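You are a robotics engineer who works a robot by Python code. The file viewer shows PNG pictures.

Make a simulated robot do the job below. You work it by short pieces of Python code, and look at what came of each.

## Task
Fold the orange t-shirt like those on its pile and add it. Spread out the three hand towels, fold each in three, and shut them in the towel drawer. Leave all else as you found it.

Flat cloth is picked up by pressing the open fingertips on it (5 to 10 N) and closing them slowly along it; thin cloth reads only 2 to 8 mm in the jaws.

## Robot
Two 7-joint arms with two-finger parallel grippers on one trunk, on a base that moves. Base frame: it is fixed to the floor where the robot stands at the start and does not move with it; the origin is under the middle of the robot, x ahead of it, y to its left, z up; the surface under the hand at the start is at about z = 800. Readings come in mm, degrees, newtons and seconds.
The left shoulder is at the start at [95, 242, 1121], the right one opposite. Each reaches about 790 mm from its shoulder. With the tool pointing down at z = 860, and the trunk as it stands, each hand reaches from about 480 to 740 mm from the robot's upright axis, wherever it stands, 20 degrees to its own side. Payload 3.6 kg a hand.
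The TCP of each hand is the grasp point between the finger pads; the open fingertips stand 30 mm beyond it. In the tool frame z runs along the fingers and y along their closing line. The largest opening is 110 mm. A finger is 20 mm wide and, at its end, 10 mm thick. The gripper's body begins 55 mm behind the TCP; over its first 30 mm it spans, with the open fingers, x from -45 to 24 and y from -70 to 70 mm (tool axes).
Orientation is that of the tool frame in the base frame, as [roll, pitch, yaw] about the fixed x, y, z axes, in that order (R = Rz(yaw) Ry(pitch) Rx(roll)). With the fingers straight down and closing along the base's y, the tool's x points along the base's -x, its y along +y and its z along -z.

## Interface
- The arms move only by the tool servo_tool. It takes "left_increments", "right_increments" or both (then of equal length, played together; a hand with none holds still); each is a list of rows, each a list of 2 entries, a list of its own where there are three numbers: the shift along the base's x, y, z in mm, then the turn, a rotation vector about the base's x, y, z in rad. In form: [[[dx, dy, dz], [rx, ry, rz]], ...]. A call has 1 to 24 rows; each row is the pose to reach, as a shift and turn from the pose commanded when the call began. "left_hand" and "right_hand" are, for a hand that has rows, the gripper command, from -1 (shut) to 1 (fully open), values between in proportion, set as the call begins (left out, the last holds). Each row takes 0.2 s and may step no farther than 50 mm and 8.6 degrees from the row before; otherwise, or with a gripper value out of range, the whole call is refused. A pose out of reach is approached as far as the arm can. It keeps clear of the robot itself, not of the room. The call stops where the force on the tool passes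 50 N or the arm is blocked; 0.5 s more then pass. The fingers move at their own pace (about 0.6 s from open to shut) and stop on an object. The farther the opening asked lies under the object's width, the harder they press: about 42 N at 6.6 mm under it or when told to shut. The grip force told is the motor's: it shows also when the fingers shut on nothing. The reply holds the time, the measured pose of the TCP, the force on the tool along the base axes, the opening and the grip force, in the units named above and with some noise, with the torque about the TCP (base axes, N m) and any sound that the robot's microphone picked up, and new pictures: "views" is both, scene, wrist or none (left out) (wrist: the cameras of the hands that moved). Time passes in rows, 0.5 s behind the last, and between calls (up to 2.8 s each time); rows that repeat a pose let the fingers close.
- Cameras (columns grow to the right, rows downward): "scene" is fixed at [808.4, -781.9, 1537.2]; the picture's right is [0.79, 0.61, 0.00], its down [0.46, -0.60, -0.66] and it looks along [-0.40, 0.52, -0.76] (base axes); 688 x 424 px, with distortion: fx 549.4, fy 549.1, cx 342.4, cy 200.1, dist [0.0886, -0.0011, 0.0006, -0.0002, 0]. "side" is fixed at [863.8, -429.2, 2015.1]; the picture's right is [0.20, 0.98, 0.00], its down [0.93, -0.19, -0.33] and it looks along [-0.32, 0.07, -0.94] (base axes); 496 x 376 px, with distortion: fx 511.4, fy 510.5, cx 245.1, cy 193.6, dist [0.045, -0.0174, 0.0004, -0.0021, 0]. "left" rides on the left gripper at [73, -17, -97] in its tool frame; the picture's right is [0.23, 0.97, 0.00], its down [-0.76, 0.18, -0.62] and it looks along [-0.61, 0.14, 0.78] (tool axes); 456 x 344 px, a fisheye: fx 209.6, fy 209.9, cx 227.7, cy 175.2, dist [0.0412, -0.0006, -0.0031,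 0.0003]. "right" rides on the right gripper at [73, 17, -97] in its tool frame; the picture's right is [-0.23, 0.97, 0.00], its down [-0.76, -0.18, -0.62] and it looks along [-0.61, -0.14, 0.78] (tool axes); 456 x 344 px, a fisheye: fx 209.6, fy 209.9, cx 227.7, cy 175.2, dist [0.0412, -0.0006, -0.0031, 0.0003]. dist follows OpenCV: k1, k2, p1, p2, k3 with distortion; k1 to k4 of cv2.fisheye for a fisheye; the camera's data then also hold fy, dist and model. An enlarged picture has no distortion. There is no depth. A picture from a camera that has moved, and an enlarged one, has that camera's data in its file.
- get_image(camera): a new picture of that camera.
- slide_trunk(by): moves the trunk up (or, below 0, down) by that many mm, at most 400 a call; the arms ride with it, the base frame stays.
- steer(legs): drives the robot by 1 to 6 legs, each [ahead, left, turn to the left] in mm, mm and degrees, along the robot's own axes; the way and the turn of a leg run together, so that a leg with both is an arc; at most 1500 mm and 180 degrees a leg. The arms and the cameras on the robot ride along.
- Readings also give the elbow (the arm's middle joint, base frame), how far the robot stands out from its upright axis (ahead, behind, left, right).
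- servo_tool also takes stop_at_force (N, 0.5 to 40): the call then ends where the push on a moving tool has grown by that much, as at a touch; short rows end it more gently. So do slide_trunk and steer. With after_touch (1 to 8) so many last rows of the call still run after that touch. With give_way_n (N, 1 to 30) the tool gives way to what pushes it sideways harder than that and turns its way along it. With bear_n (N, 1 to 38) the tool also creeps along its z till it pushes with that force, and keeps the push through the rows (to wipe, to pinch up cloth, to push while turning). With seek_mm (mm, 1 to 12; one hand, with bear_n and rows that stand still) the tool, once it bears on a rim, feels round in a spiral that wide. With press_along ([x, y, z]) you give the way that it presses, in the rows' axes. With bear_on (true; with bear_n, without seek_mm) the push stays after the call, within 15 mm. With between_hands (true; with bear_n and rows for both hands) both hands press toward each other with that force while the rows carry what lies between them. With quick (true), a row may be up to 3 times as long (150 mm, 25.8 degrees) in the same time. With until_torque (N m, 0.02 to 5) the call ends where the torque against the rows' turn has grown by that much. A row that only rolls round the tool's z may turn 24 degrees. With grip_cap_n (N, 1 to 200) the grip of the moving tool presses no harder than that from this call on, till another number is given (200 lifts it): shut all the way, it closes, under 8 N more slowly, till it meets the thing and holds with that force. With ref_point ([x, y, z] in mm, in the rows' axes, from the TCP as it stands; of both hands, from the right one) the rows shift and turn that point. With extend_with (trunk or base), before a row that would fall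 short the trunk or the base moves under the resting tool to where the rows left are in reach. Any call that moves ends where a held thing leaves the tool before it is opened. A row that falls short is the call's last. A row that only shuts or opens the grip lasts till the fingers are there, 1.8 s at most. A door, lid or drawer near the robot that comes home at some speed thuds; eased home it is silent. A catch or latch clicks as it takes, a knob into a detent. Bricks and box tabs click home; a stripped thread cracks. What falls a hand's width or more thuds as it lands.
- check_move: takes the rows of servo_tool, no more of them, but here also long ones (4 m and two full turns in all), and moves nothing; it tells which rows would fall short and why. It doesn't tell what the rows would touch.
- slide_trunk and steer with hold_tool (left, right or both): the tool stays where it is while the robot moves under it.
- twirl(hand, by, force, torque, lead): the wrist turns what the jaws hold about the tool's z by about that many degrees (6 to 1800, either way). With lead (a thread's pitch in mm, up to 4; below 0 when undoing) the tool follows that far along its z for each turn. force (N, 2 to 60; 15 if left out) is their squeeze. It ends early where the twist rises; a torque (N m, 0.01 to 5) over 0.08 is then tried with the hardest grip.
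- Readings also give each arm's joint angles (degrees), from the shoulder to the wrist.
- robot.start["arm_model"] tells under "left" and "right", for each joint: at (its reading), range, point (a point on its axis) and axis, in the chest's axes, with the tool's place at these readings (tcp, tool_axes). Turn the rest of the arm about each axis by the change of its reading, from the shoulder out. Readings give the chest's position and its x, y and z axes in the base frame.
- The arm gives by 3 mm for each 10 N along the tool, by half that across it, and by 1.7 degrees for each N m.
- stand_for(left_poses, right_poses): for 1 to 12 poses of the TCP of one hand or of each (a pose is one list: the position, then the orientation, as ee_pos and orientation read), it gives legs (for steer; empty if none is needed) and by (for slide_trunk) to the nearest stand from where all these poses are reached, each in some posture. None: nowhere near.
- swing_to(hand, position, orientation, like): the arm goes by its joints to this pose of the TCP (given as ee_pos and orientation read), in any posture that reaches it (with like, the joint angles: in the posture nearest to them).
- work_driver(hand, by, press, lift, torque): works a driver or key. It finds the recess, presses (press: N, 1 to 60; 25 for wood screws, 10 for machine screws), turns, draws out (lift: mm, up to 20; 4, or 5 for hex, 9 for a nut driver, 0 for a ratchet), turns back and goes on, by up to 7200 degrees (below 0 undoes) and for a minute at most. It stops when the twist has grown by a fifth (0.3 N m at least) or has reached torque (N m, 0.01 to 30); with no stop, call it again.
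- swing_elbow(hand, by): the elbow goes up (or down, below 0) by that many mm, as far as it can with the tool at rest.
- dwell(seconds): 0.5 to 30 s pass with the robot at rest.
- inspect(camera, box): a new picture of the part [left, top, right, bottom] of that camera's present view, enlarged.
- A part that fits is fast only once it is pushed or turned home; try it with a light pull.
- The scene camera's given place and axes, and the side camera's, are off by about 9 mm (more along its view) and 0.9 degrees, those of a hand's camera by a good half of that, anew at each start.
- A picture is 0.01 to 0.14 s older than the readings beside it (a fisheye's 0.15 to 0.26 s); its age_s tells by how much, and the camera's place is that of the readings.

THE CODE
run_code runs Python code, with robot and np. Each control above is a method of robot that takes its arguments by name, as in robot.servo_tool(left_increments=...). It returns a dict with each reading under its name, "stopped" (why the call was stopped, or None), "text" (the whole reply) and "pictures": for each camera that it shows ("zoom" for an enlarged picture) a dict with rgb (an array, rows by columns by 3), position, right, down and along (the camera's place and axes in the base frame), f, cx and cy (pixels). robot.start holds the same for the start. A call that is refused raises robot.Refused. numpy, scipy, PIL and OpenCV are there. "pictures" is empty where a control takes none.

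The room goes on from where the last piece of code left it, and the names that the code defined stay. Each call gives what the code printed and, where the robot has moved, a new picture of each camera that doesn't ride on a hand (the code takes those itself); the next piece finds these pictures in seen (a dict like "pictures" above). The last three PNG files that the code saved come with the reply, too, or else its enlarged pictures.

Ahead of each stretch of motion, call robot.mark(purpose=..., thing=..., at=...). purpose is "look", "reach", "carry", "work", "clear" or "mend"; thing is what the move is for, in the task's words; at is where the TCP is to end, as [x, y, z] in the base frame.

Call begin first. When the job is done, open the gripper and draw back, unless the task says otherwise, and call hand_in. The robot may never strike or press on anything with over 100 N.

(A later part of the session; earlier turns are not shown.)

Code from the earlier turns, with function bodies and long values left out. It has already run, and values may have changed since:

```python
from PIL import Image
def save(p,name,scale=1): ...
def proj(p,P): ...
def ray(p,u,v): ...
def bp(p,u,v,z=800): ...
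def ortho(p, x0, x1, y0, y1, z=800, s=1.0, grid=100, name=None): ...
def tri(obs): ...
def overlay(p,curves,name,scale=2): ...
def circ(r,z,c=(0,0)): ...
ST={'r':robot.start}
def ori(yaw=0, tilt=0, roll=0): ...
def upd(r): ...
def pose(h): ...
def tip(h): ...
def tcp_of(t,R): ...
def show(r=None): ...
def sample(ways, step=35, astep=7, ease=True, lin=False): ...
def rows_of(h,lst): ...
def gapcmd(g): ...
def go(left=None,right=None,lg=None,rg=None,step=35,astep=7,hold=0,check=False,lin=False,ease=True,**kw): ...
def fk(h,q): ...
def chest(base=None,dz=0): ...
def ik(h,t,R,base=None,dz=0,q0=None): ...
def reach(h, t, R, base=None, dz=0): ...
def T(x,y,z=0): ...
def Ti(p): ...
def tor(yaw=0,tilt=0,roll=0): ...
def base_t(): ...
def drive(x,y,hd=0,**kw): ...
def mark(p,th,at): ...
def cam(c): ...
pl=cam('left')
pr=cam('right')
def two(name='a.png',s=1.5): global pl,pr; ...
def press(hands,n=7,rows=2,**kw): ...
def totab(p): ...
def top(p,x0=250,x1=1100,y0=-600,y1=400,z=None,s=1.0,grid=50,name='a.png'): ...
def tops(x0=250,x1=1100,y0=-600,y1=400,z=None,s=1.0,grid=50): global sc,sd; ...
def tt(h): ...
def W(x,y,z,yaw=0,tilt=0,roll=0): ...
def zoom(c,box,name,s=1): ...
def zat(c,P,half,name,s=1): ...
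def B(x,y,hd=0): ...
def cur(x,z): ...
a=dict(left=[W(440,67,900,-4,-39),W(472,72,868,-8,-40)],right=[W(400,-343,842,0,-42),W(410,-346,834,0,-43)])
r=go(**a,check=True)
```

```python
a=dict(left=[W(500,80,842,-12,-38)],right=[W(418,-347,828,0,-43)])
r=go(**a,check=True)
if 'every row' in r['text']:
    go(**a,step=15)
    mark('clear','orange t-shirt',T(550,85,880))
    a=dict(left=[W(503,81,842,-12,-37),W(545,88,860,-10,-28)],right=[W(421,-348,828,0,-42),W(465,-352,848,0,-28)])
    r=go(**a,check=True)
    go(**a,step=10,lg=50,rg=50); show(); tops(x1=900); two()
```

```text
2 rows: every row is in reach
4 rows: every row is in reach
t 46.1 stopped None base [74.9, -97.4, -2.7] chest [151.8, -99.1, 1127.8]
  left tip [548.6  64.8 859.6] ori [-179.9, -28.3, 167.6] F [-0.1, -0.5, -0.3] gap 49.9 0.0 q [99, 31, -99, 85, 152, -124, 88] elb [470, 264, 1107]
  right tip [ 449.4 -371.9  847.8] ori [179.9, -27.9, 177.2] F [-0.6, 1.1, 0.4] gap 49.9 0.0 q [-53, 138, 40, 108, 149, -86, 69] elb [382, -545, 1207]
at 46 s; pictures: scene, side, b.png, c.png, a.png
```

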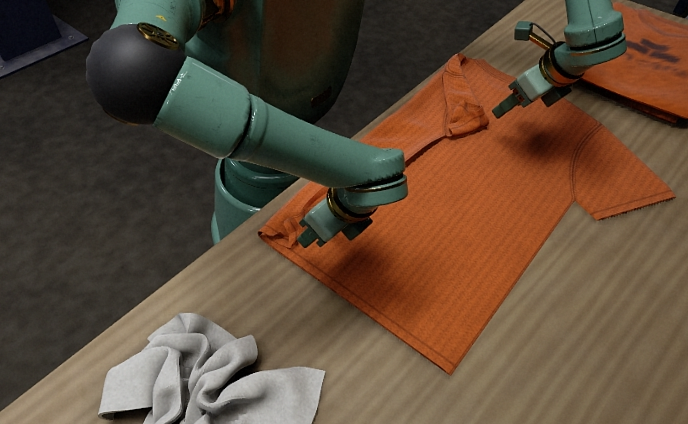

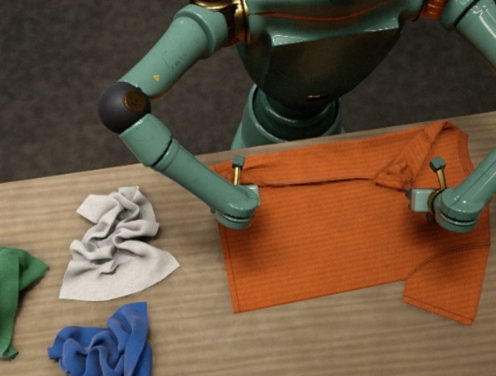

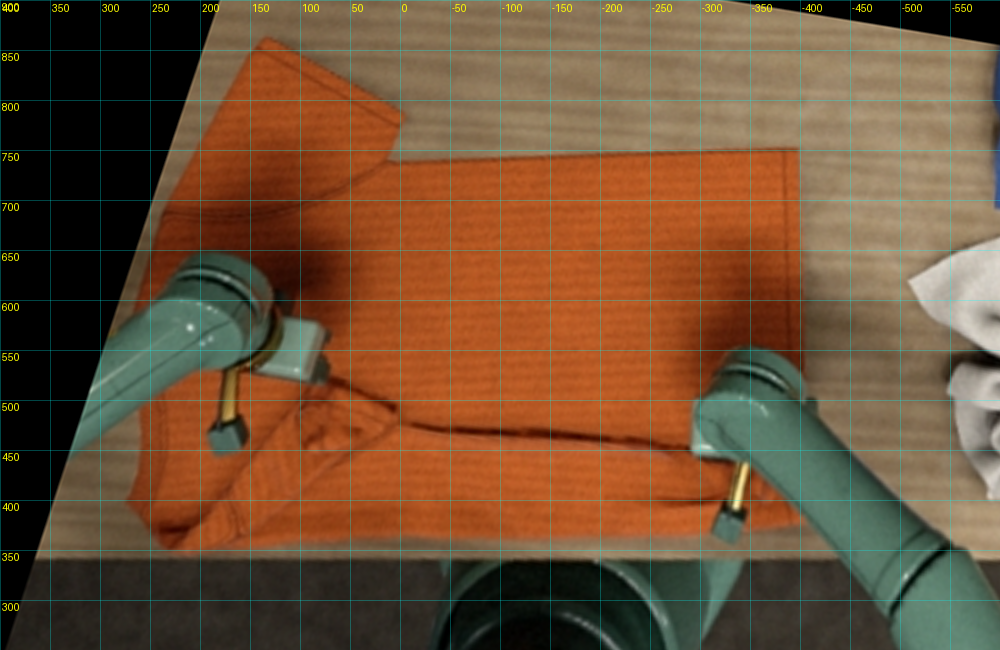

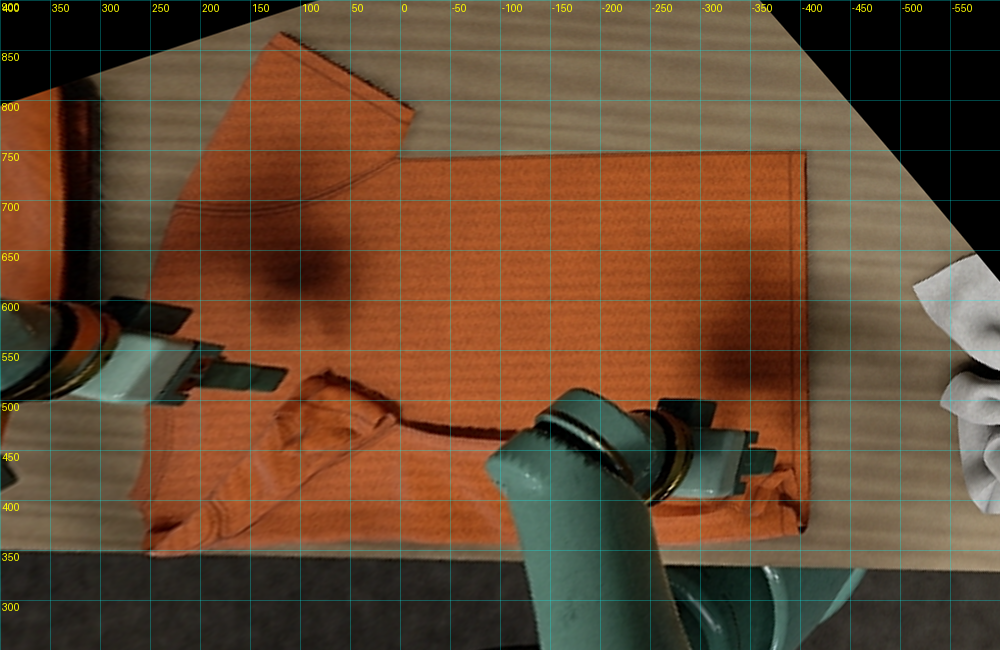

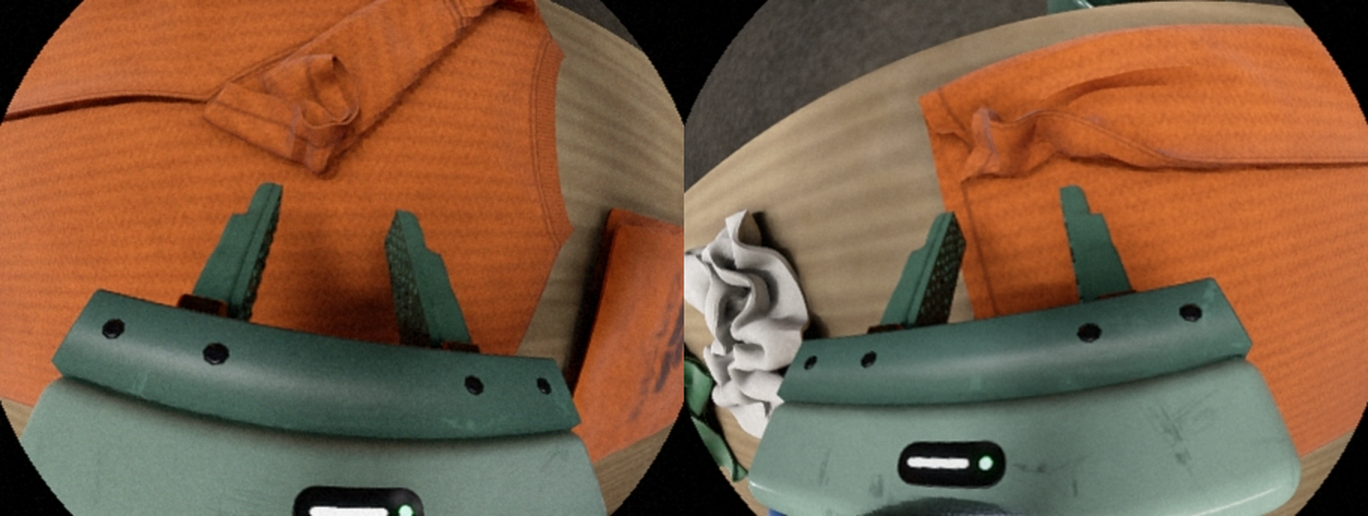

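```python
zat('scene',T(420,-340,810),36,'a.png',1.4); zat('scene',T(440,100,810),45,'b.png',1.4)
z1=robot.inspect(camera='right',box=[140,20,300,140])['pictures']['zoom']; z2=robot.inspect(camera='left',box=[120,0,370,130])['pictures']['zoom']
a1=ortho(totab(z1),340,520,-430,-200,z=810,s=3,grid=20,name='t1.png'); a2=ortho(totab(z2),330,560,-40,280,z=810,s=2.35,grid=20,name='t2.png')
def hcat(names,out):
    ims=[Image.open(n).convert('RGB') for n in names]; I=Image.new('RGB',(sum(i.width for i in ims),max(i.height for i in ims))); x=0
    for i in ims: I.paste(i,(x,0)); x+=i.width
    I.save(out)
hcat(['t2.png','t1.png'],'c.png')
import os; os.remove('t1.png'); os.remove('t2.png')
```

```text
at 46 s; pictures: a.png, b.png, c.png
```

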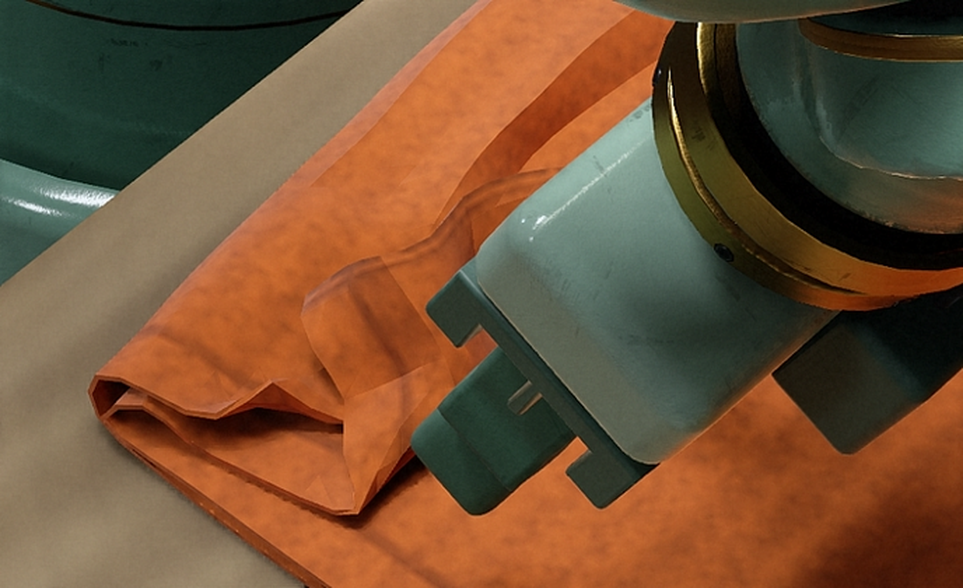

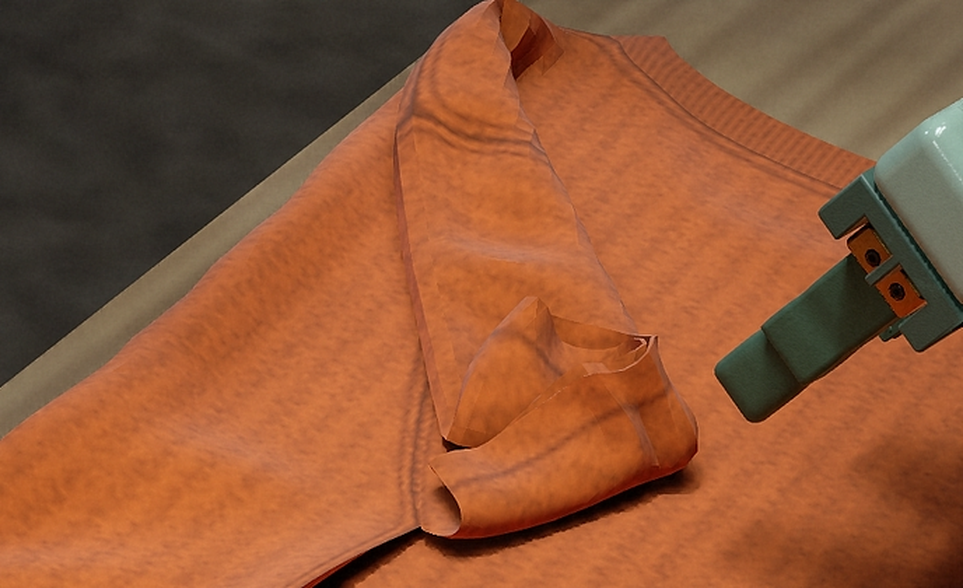

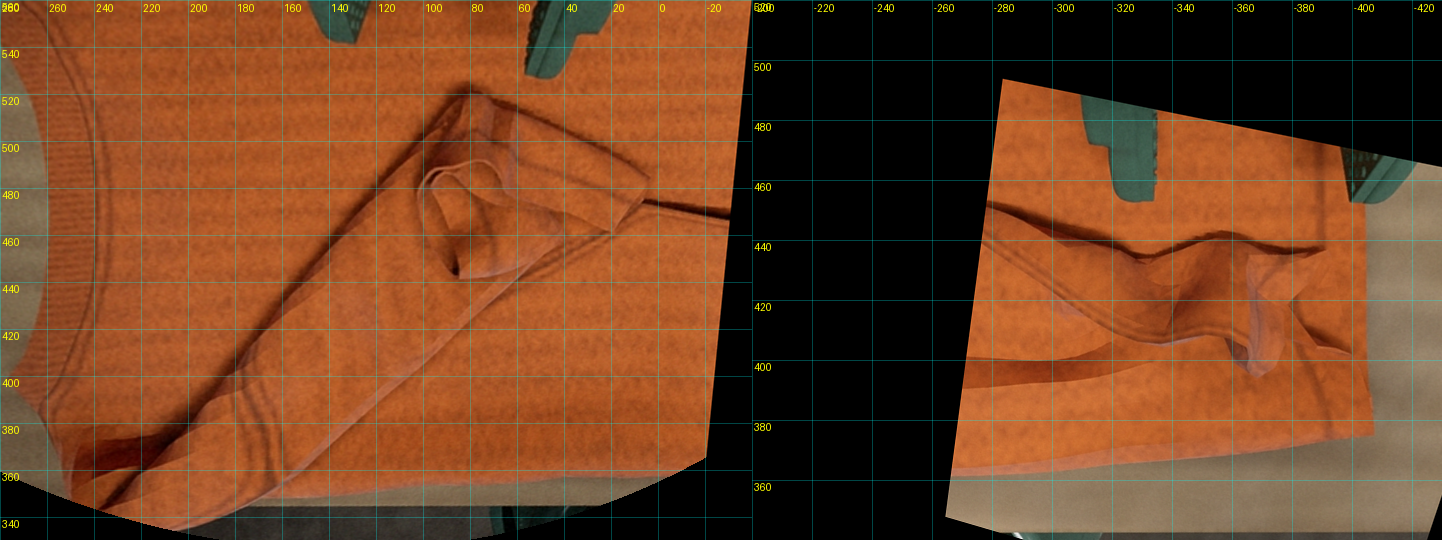

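```python
za=zat('scene',T(420,-340,810),36,'a.png',1.4); zb=zat('scene',T(440,100,810),45,'b.png',1.4)
def trit(obs):
    X,e=tri(obs); return Ti(X).round(1),[float(x) for x in e]
print('sleeve corner',trit([(zb,533/1.4,299/1.4),(pl,336/1.5,56/1.5)]))
print('cuff mid',trit([(zb,655/1.4,338/1.4),(pl,357/1.5,112/1.5)]))
print('cuff low',trit([(zb,430/1.4,465/1.4),(pl,218/1.5,85/1.5)]))
print('hem corner',trit([(za,305/1.4,297/1.4),(pr,(982-684)/1.5,106/1.5)]))
print('hem fold',trit([(za,93/1.4,380/1.4),(pr,(921-684)/1.5,98/1.5)]))
print('hem curl',trit([(za,355/1.4,513/1.4),(pr,(962-684)/1.5,178/1.5)]))
save(z1,'t1.png',1.5); save(z2,'t2.png',1.5); hcat(['t2.png','t1.png'],'c.png'); os.remove('t1.png'); os.remove('t2.png')
```

```text
sleeve corner (array([458.3,  85.4, 831.7]), [4.5, 4.5])
cuff mid (array([491.6, 100. , 825. ]), [6.5, 6.5])
cuff low (array([469.2,  15.5, 816.3]), [3.5, 3.5])
hem corner (array([ 396.4, -366.9,  818.4]), [0.4, 0.4])
hem fold (array([ 374.6, -406.1,  810.2]), [1.5, 1.5])
hem curl (array([ 432.7, -392. ,  802.1]), [0.4, 0.4])
at 46 s; pictures: a.png, b.png, c.png
```

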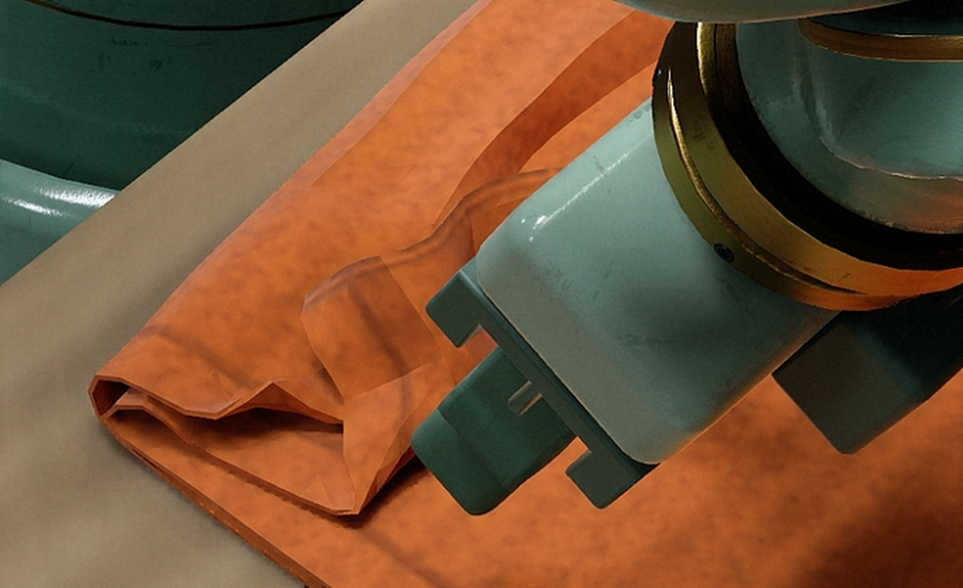

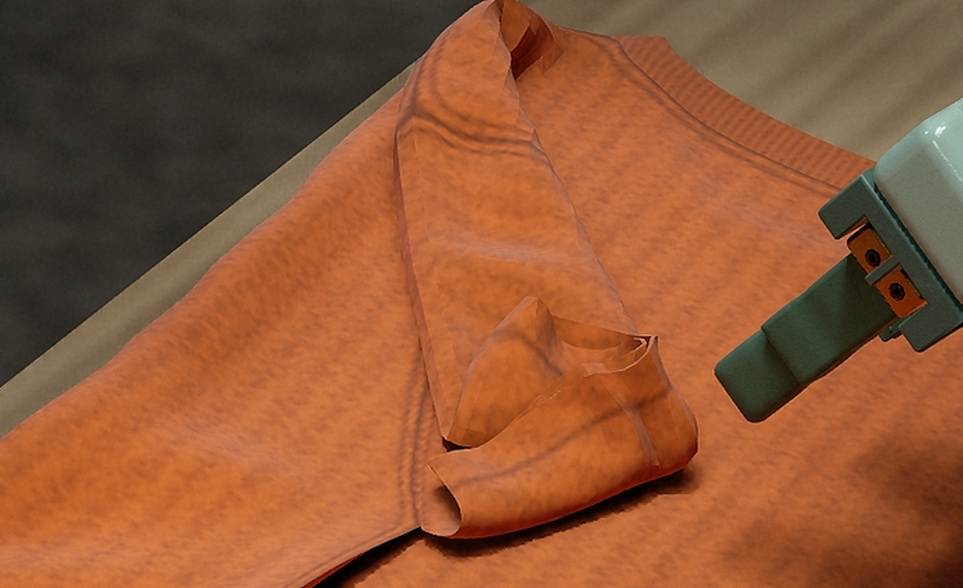

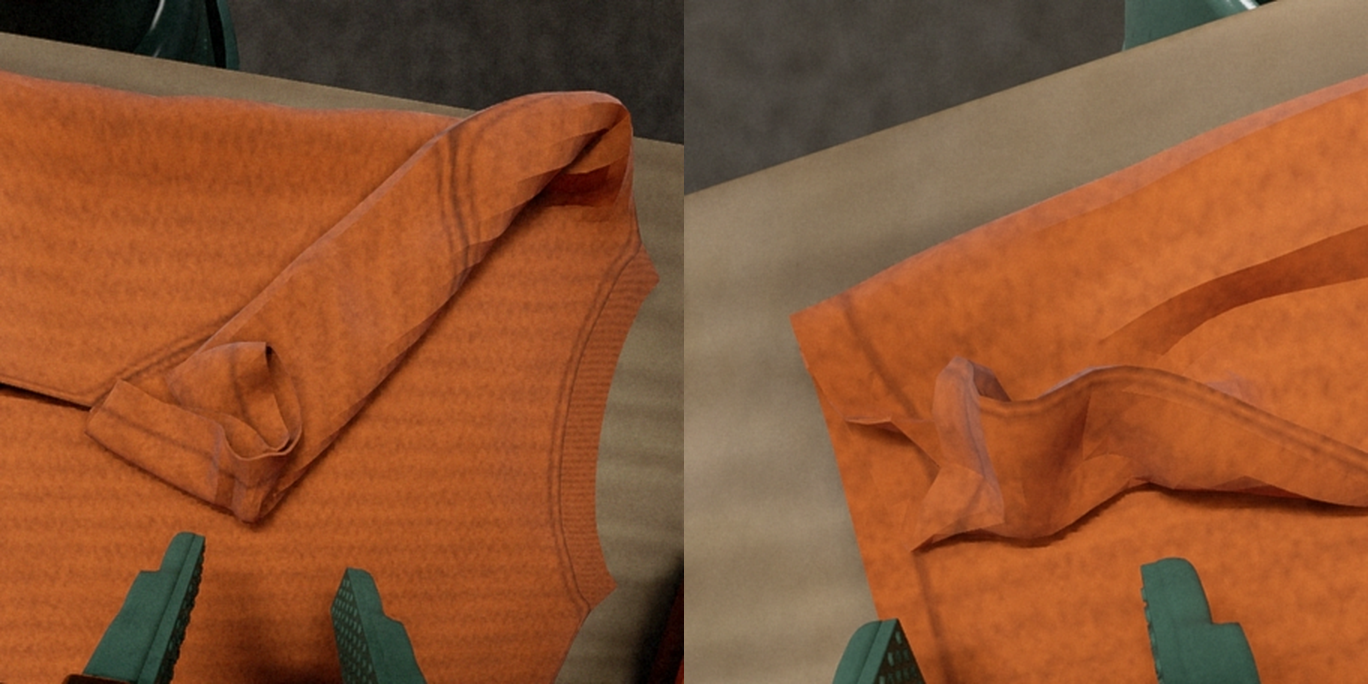

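```python
mark('mend','orange t-shirt',T(455,85,880))
a=dict(left=[W(500,88,866,15,-14),W(456,85,846,37,0)],right=[W(425,-353,850,0,-18),W(381,-353,832,0,-10)])
r=go(**a,check=True)
if 'every row' in r['text']:
    go(**a,step=25,lg=40,rg=26); show(); pl0=pl; two()
    zb=zat('scene',T(440,100,810),45,'b.png',1.4); za=zat('scene',T(420,-340,810),36,'c.png',1.4)
```

```text
9 rows: every row is in reach
t 48.4 stopped None base [74.9, -97.4, -2.7] chest [151.8, -98.9, 1127.4]
  left tip [458.9  65.4 847.3] ori [180.0, 0.5, -145.4] F [-0.2, -0.2, -0.3] gap 40.0 0.0 q [102, 49, -102, 134, 111, -98, 152] elb [419, 347, 1117]
  right tip [ 366.  -368.2  832.4] ori [179.9, -10.0, 177.4] F [-0.1, 0.2, 0.5] gap 25.8 0.0 q [-46, 124, 34, 141, 110, -72, 93] elb [317, -600, 1203]
at 48 s; pictures: scene, side, a.png, b.png, c.png
```

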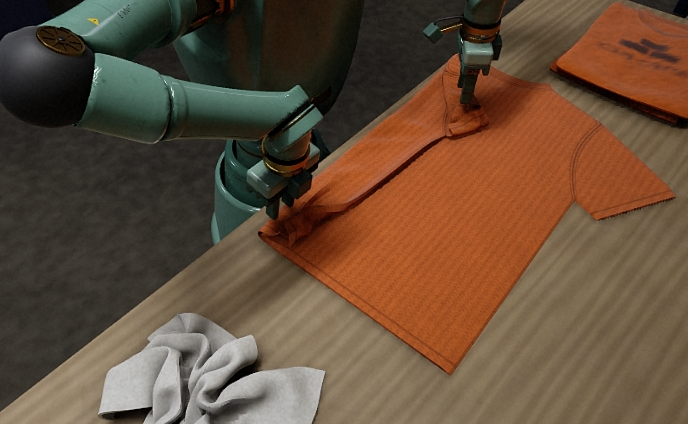

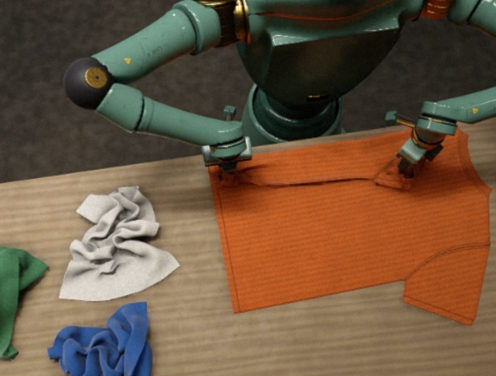

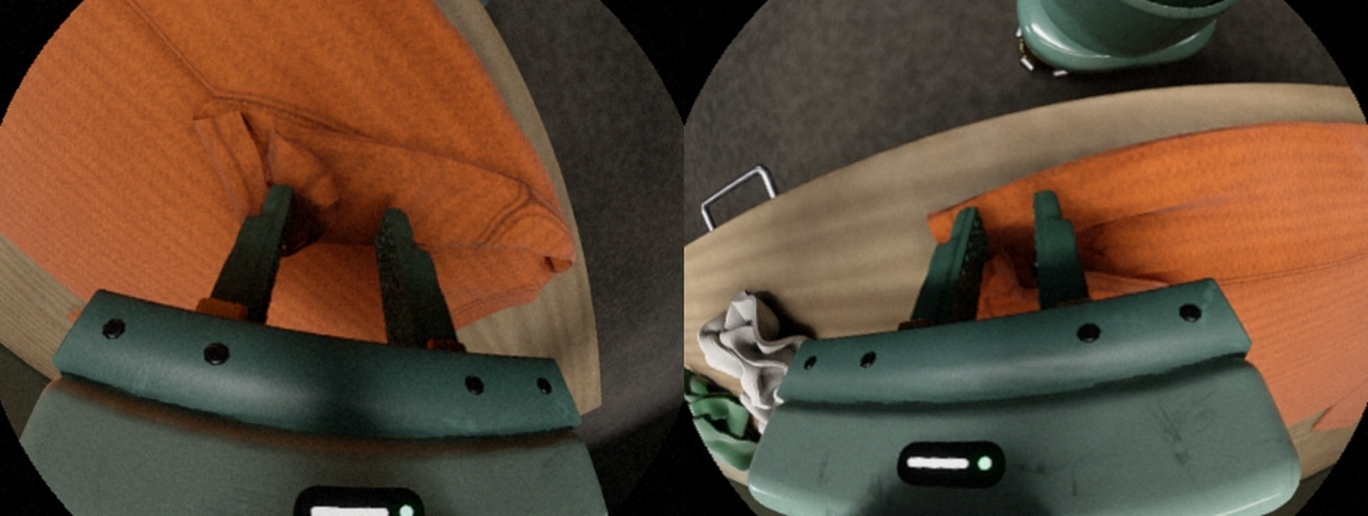

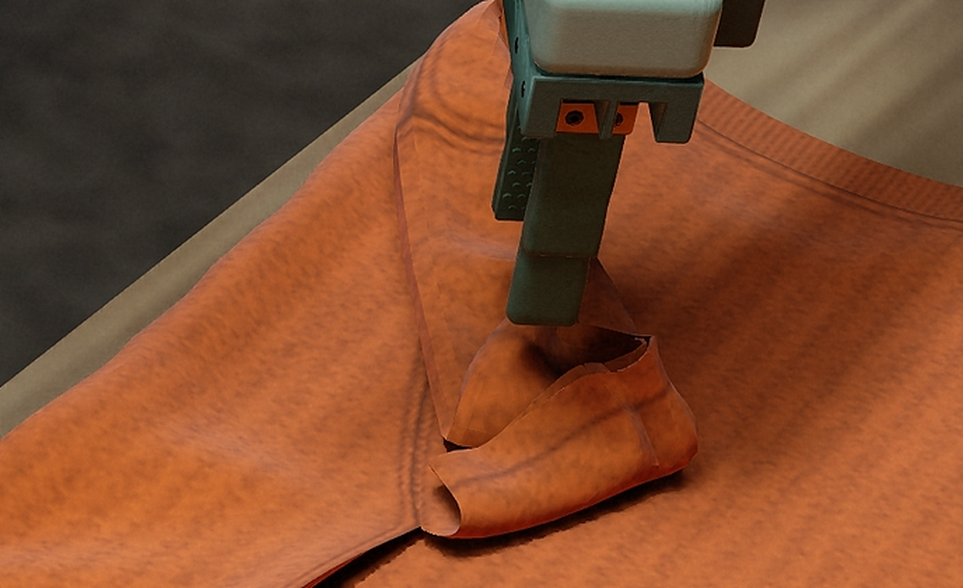

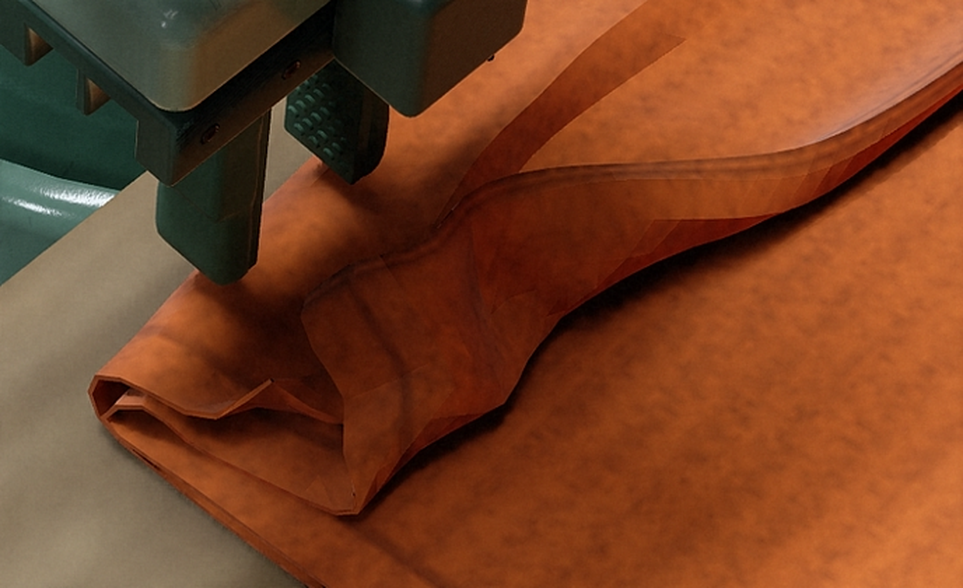

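```python
def fing(h):
    p,R=pose(h); g=ST['r'][h+'_finger_gap']/2; out=[]
    for s in (-1,1):
        out.append([p+R.apply([x,s*y,30]) for x,y in ((-10,g),(10,g),(10,g+10),(-10,g+10),(-10,g))])
    return out
overlay(zb,fing('left'),'a.png',1.4); overlay(za,fing('right'),'b.png',1.4)
zl=robot.inspect(camera='left',box=[150,60,300,180])['pictures']['zoom']; overlay(zl,fing('left'),'c.png',2)
print(trit([(pl0,336/1.5,56/1.5),(pl,338/1.5,203/1.5)]))
```

```text
(array([455.9,  83.6, 835.6]), [1.7, 1.7])
at 48 s; pictures: a.png, b.png, c.png
```

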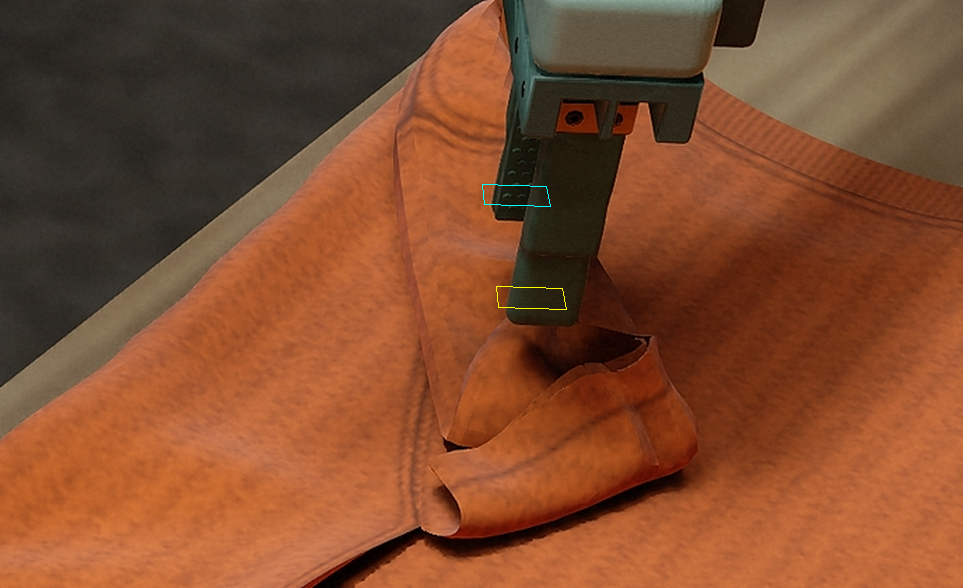

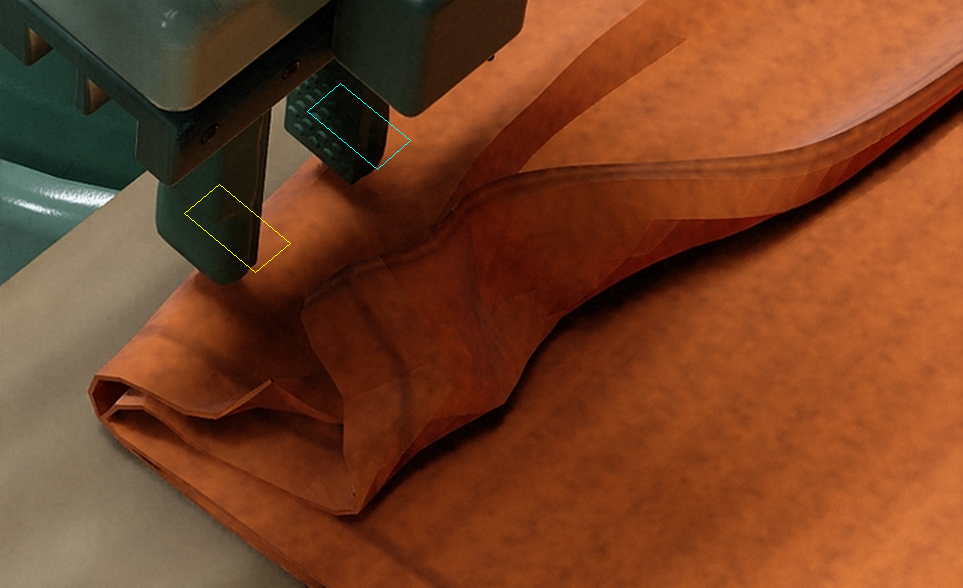

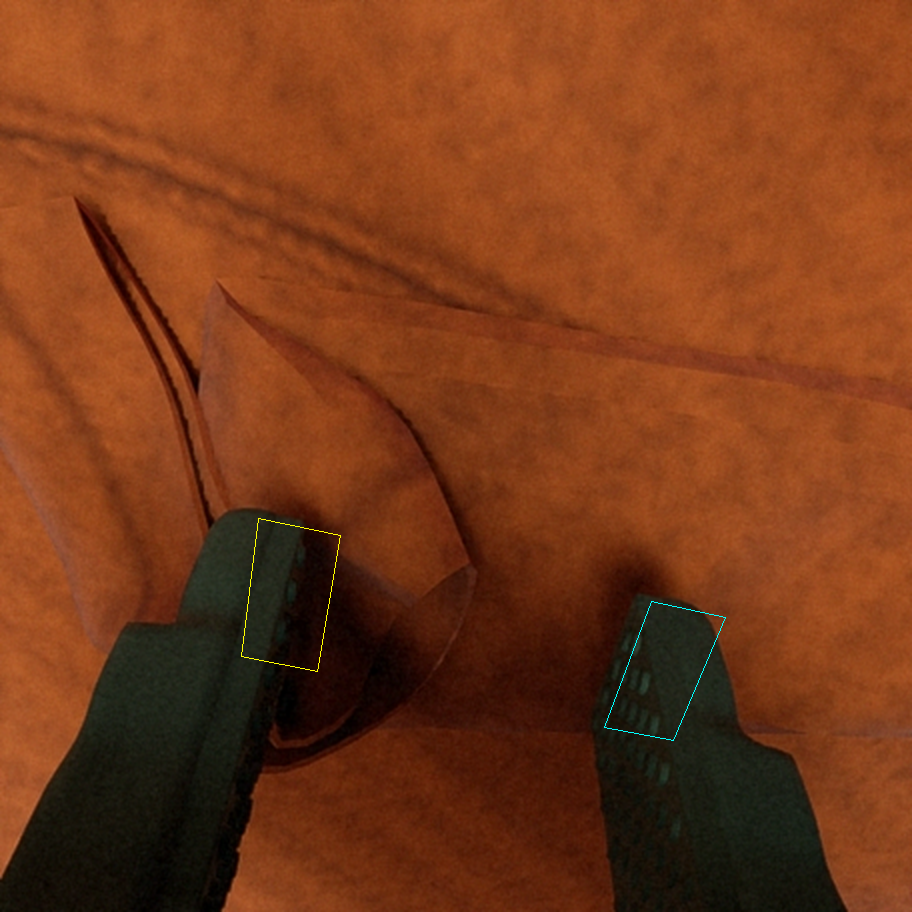

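```python
go(left=[W(459,83,821,37,0)],right=[W(383,-353,813,0,-10)],step=12,lg=32)
mark('mend','orange t-shirt',T(500,-375,840))
go(left=[W(459,83,821,37,0)]*2,right=[W(430,-358,811,0,-12),W(500,-372,809.5,0,-15)],step=18,lg=0); show()
two(); zb=zat('scene',T(440,100,810),45,'b.png',1.4); za=zat('scene',T(440,-340,810),42,'c.png',1.4)
```

```text
t 51.7 stopped None base [74.9, -97.4, -2.7] chest [151.5, -98.7, 1128.1]
  left tip [461.8  63.7 821.1] ori [179.9, -0.1, -145.4] F [-0.4, -0.4, 0.3] gap 2.1 42.6 q [98, 48, -103, 131, 106, -95, 151] elb [420, 344, 1100]
  right tip [ 483.9 -393.2  809.8] ori [-179.8, -15.1, 177.8] F [-1.6, 1.3, 2.4] gap 25.8 0.1 q [-56, 134, 41, 108, 130, -75, 68] elb [373, -561, 1189]
at 52 s; pictures: scene, side, a.png, b.png, c.png
```

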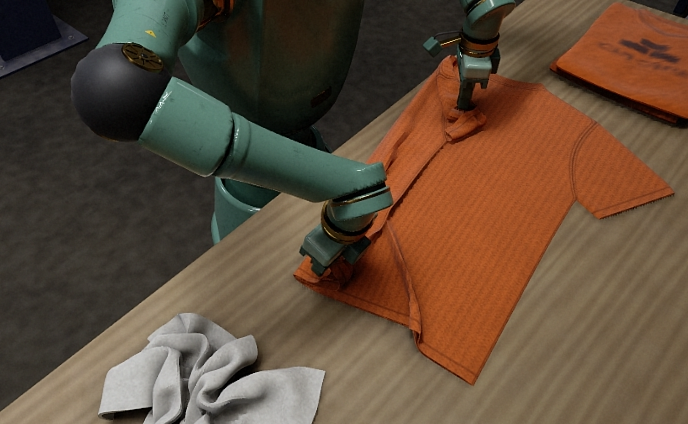

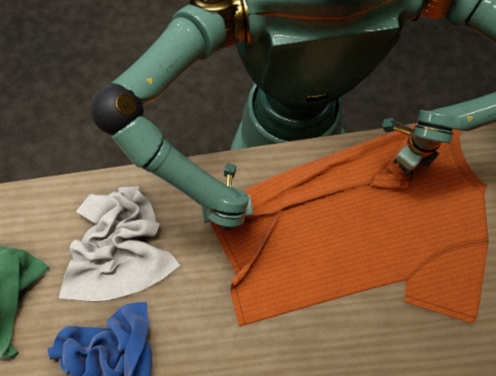

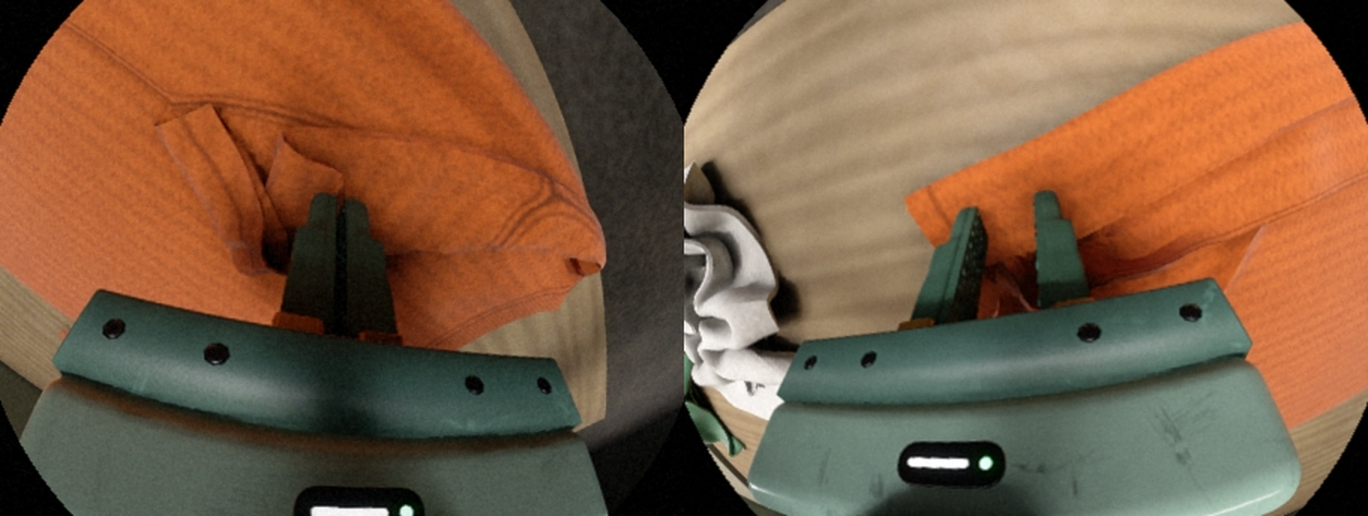

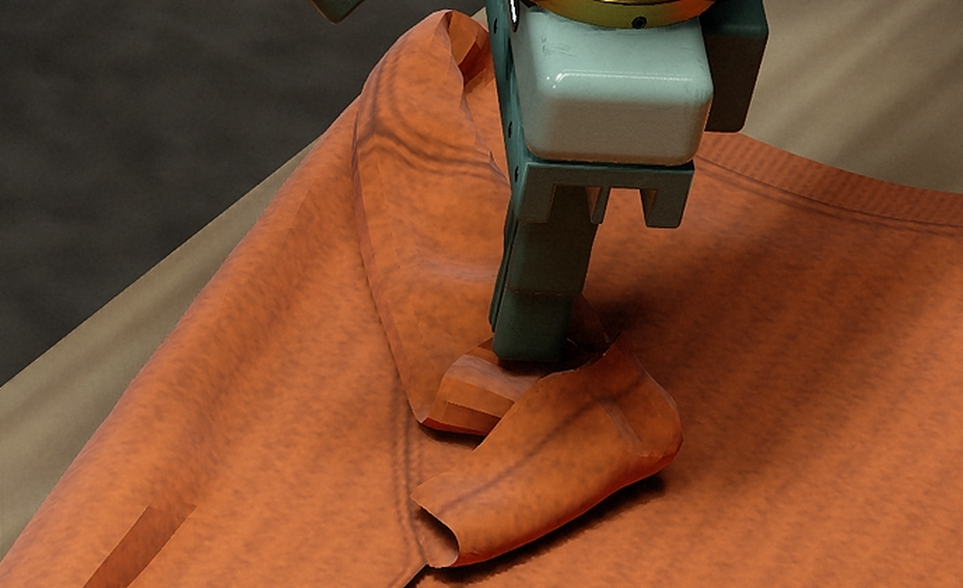

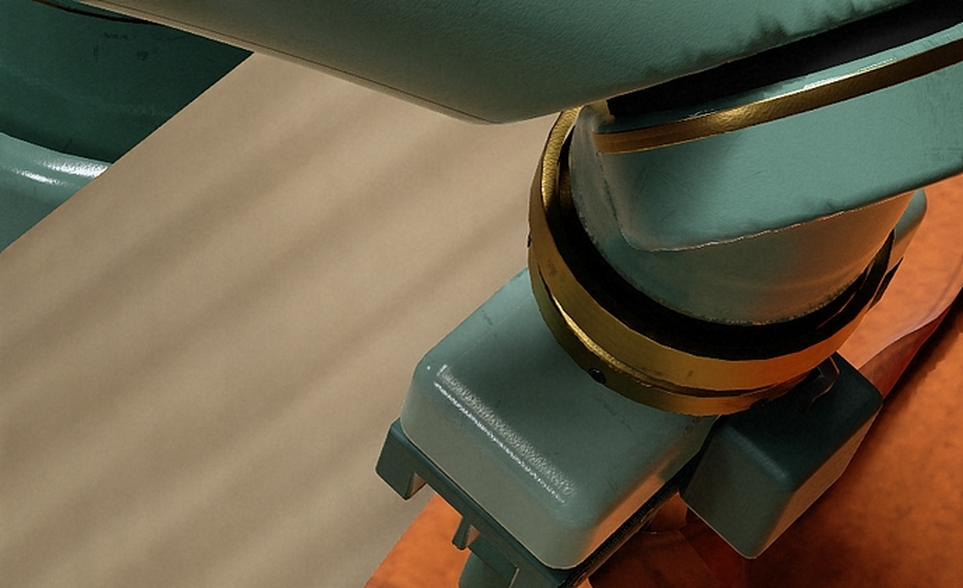

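```python
print(Ti(bp(pr,(905-684)/1.5,197/1.5,810)), tt('right'))
tops(x1=900)
```

```text
[ 477.03631618 -427.65690134  810.        ] [ 500.25286477 -372.16024986  809.83599753]
at 52 s; pictures: b.png, c.png
```

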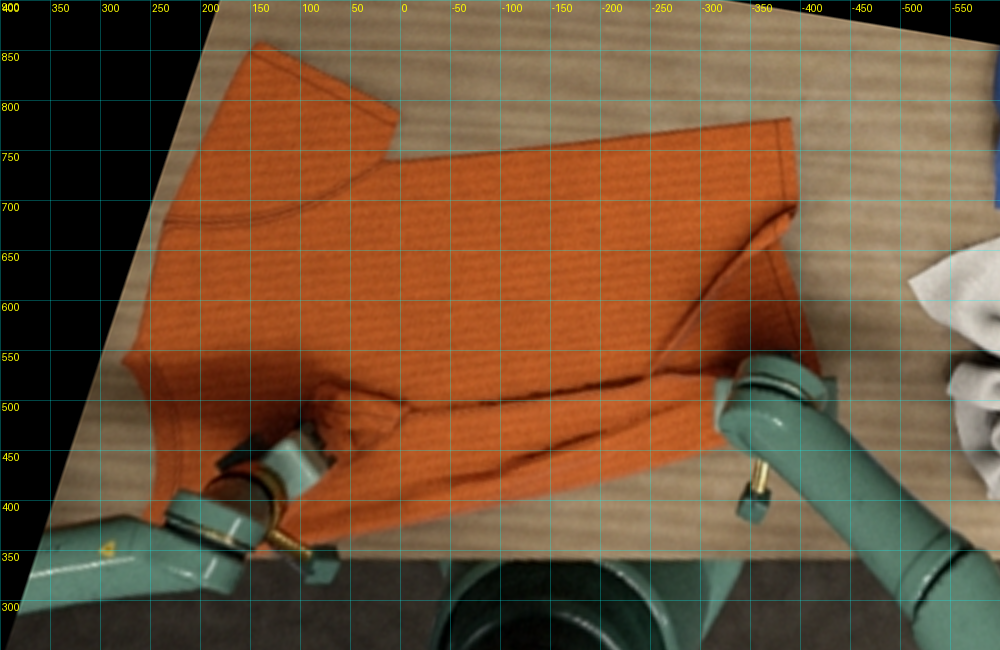

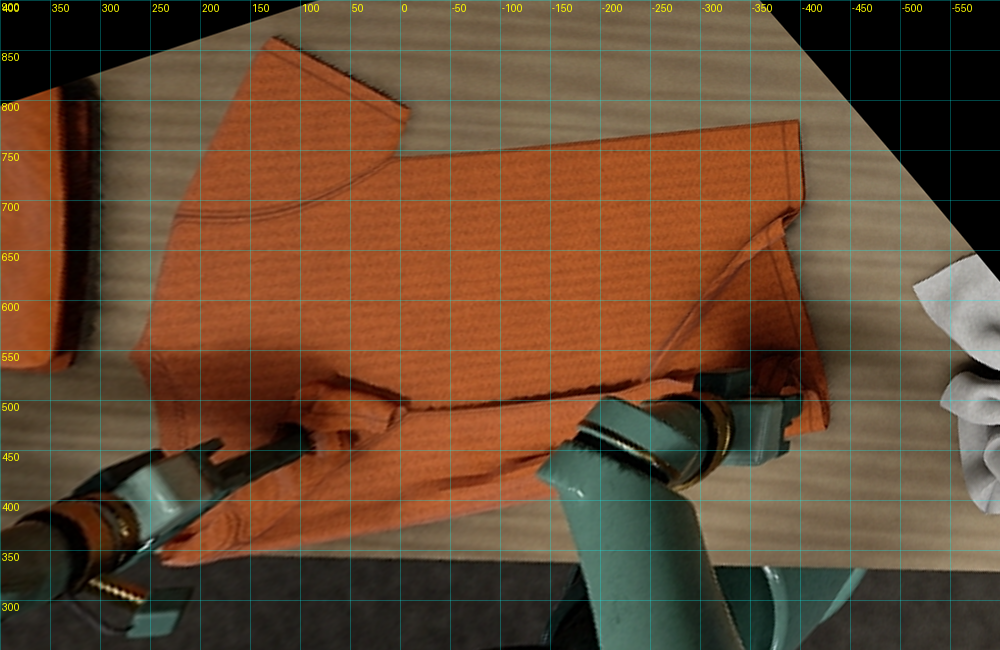

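```python
mark('mend','orange t-shirt',T(397,-355,840))
go(right=[W(397,-356,809.0,0,-14)],step=16); show(); tops(x1=900); two()
```

```text
t 53.9 stopped None base [74.9, -97.4, -2.7] chest [152.4, -99.1, 1125.4]
  left tip [461.8  63.7 821.1] ori [179.9, -0.1, -145.4] F [-0.4, -0.2, 0.3] gap 2.1 41.6 q [98, 48, -103, 132, 106, -96, 151] elb [421, 344, 1099]
  right tip [ 381.7 -372.8  808.8] ori [-180.0, -13.6, 177.8] F [0.5, 0.5, 2.1] gap 25.8 0.1 q [-50, 128, 34, 133, 113, -69, 86] elb [339, -588, 1195]
at 54 s; pictures: scene, side, b.png, c.png, a.png
```

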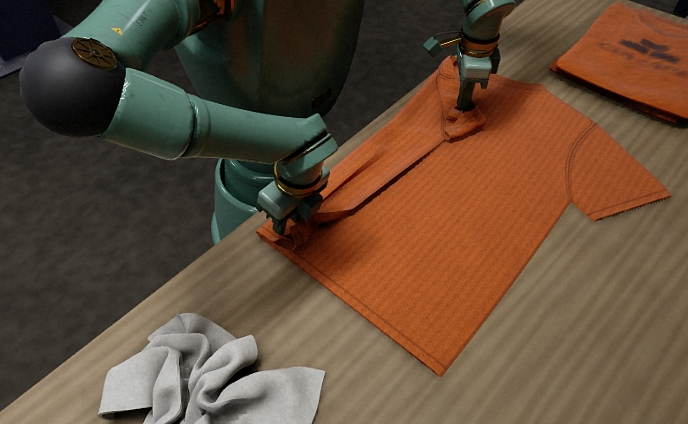

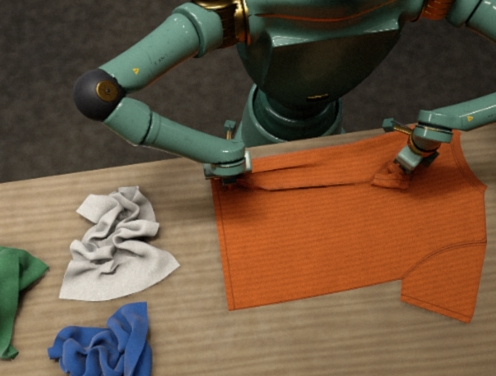

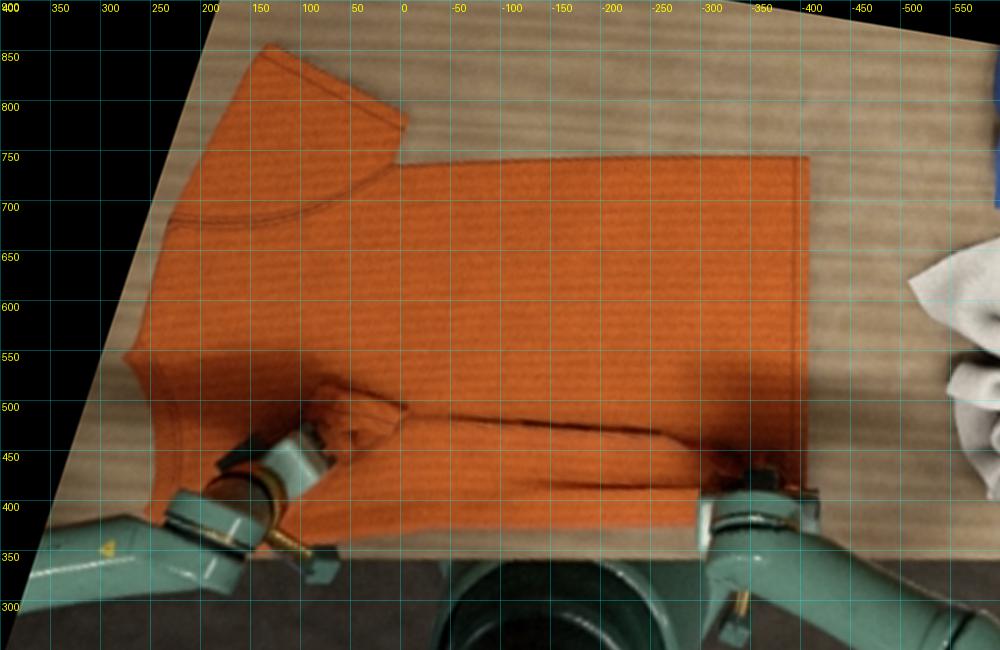

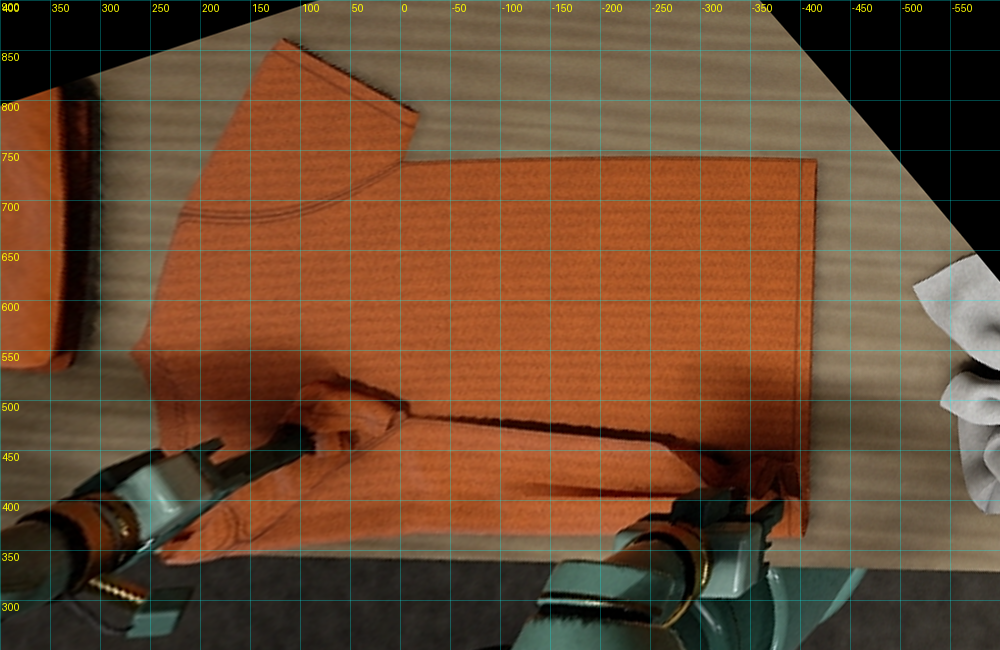

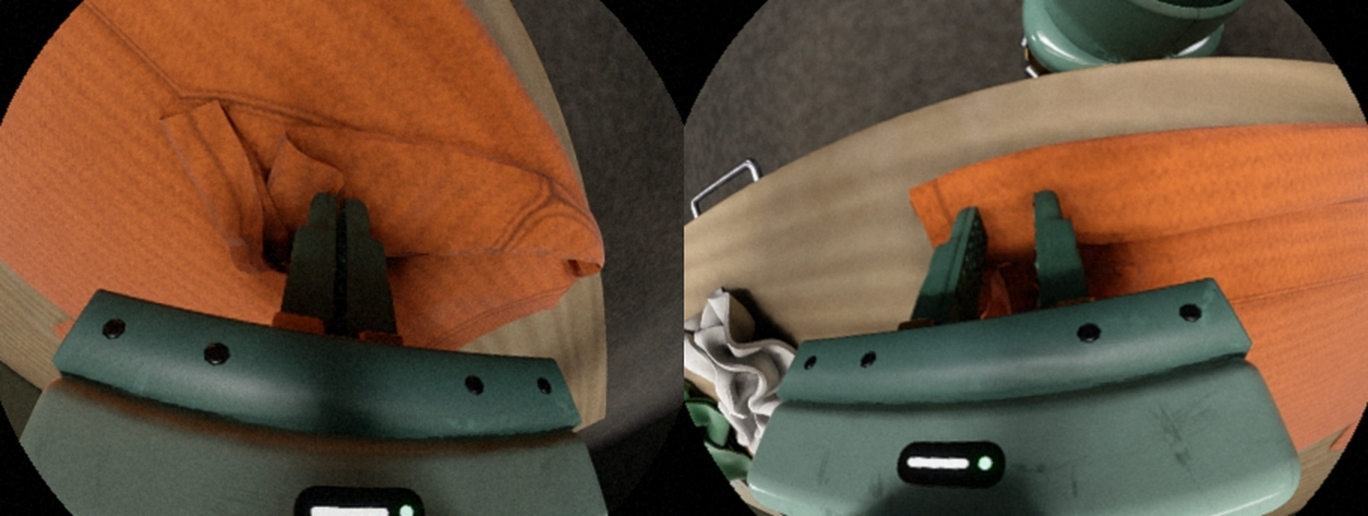

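```python
mark('mend','orange t-shirt',T(555,125,870))
a=dict(left=[W(470,88,850,15,0),W(520,112,856,-30,-5),W(552,125,836,-70,-5)],right=[W(397,-356,825,0,-12),W(397,-358,836,0,-10),W(397,-360,842,0,-8)])
r=go(**a,check=True)
go(**a,step=20,astep=8); show(); two(); zb=zat('scene',T(460,110,810),50,'b.png',1.4); za=zat('scene',T(420,-340,810),36,'c.png',1.4)
```

```text
17 rows: every row is in reach
t 57.6 stopped None base [74.9, -97.4, -2.7] chest [151.4, -99.1, 1128.9]
  left tip [557.1 100.7 835.6] ori [-180.0, -5.0, 107.1] F [-0.2, -0.5, 0.1] gap 2.1 41.9 q [90, 46, -88, 110, 116, -112, 30] elb [423, 336, 1077]
  right tip [ 381.5 -376.9  841. ] ori [-179.9, -8.3, 177.4] F [-0.3, 0.1, 0.1] gap 25.8 0.1 q [-43, 123, 33, 139, 112, -73, 90] elb [310, -603, 1210]
at 58 s; pictures: scene, side, a.png, b.png, c.png
```

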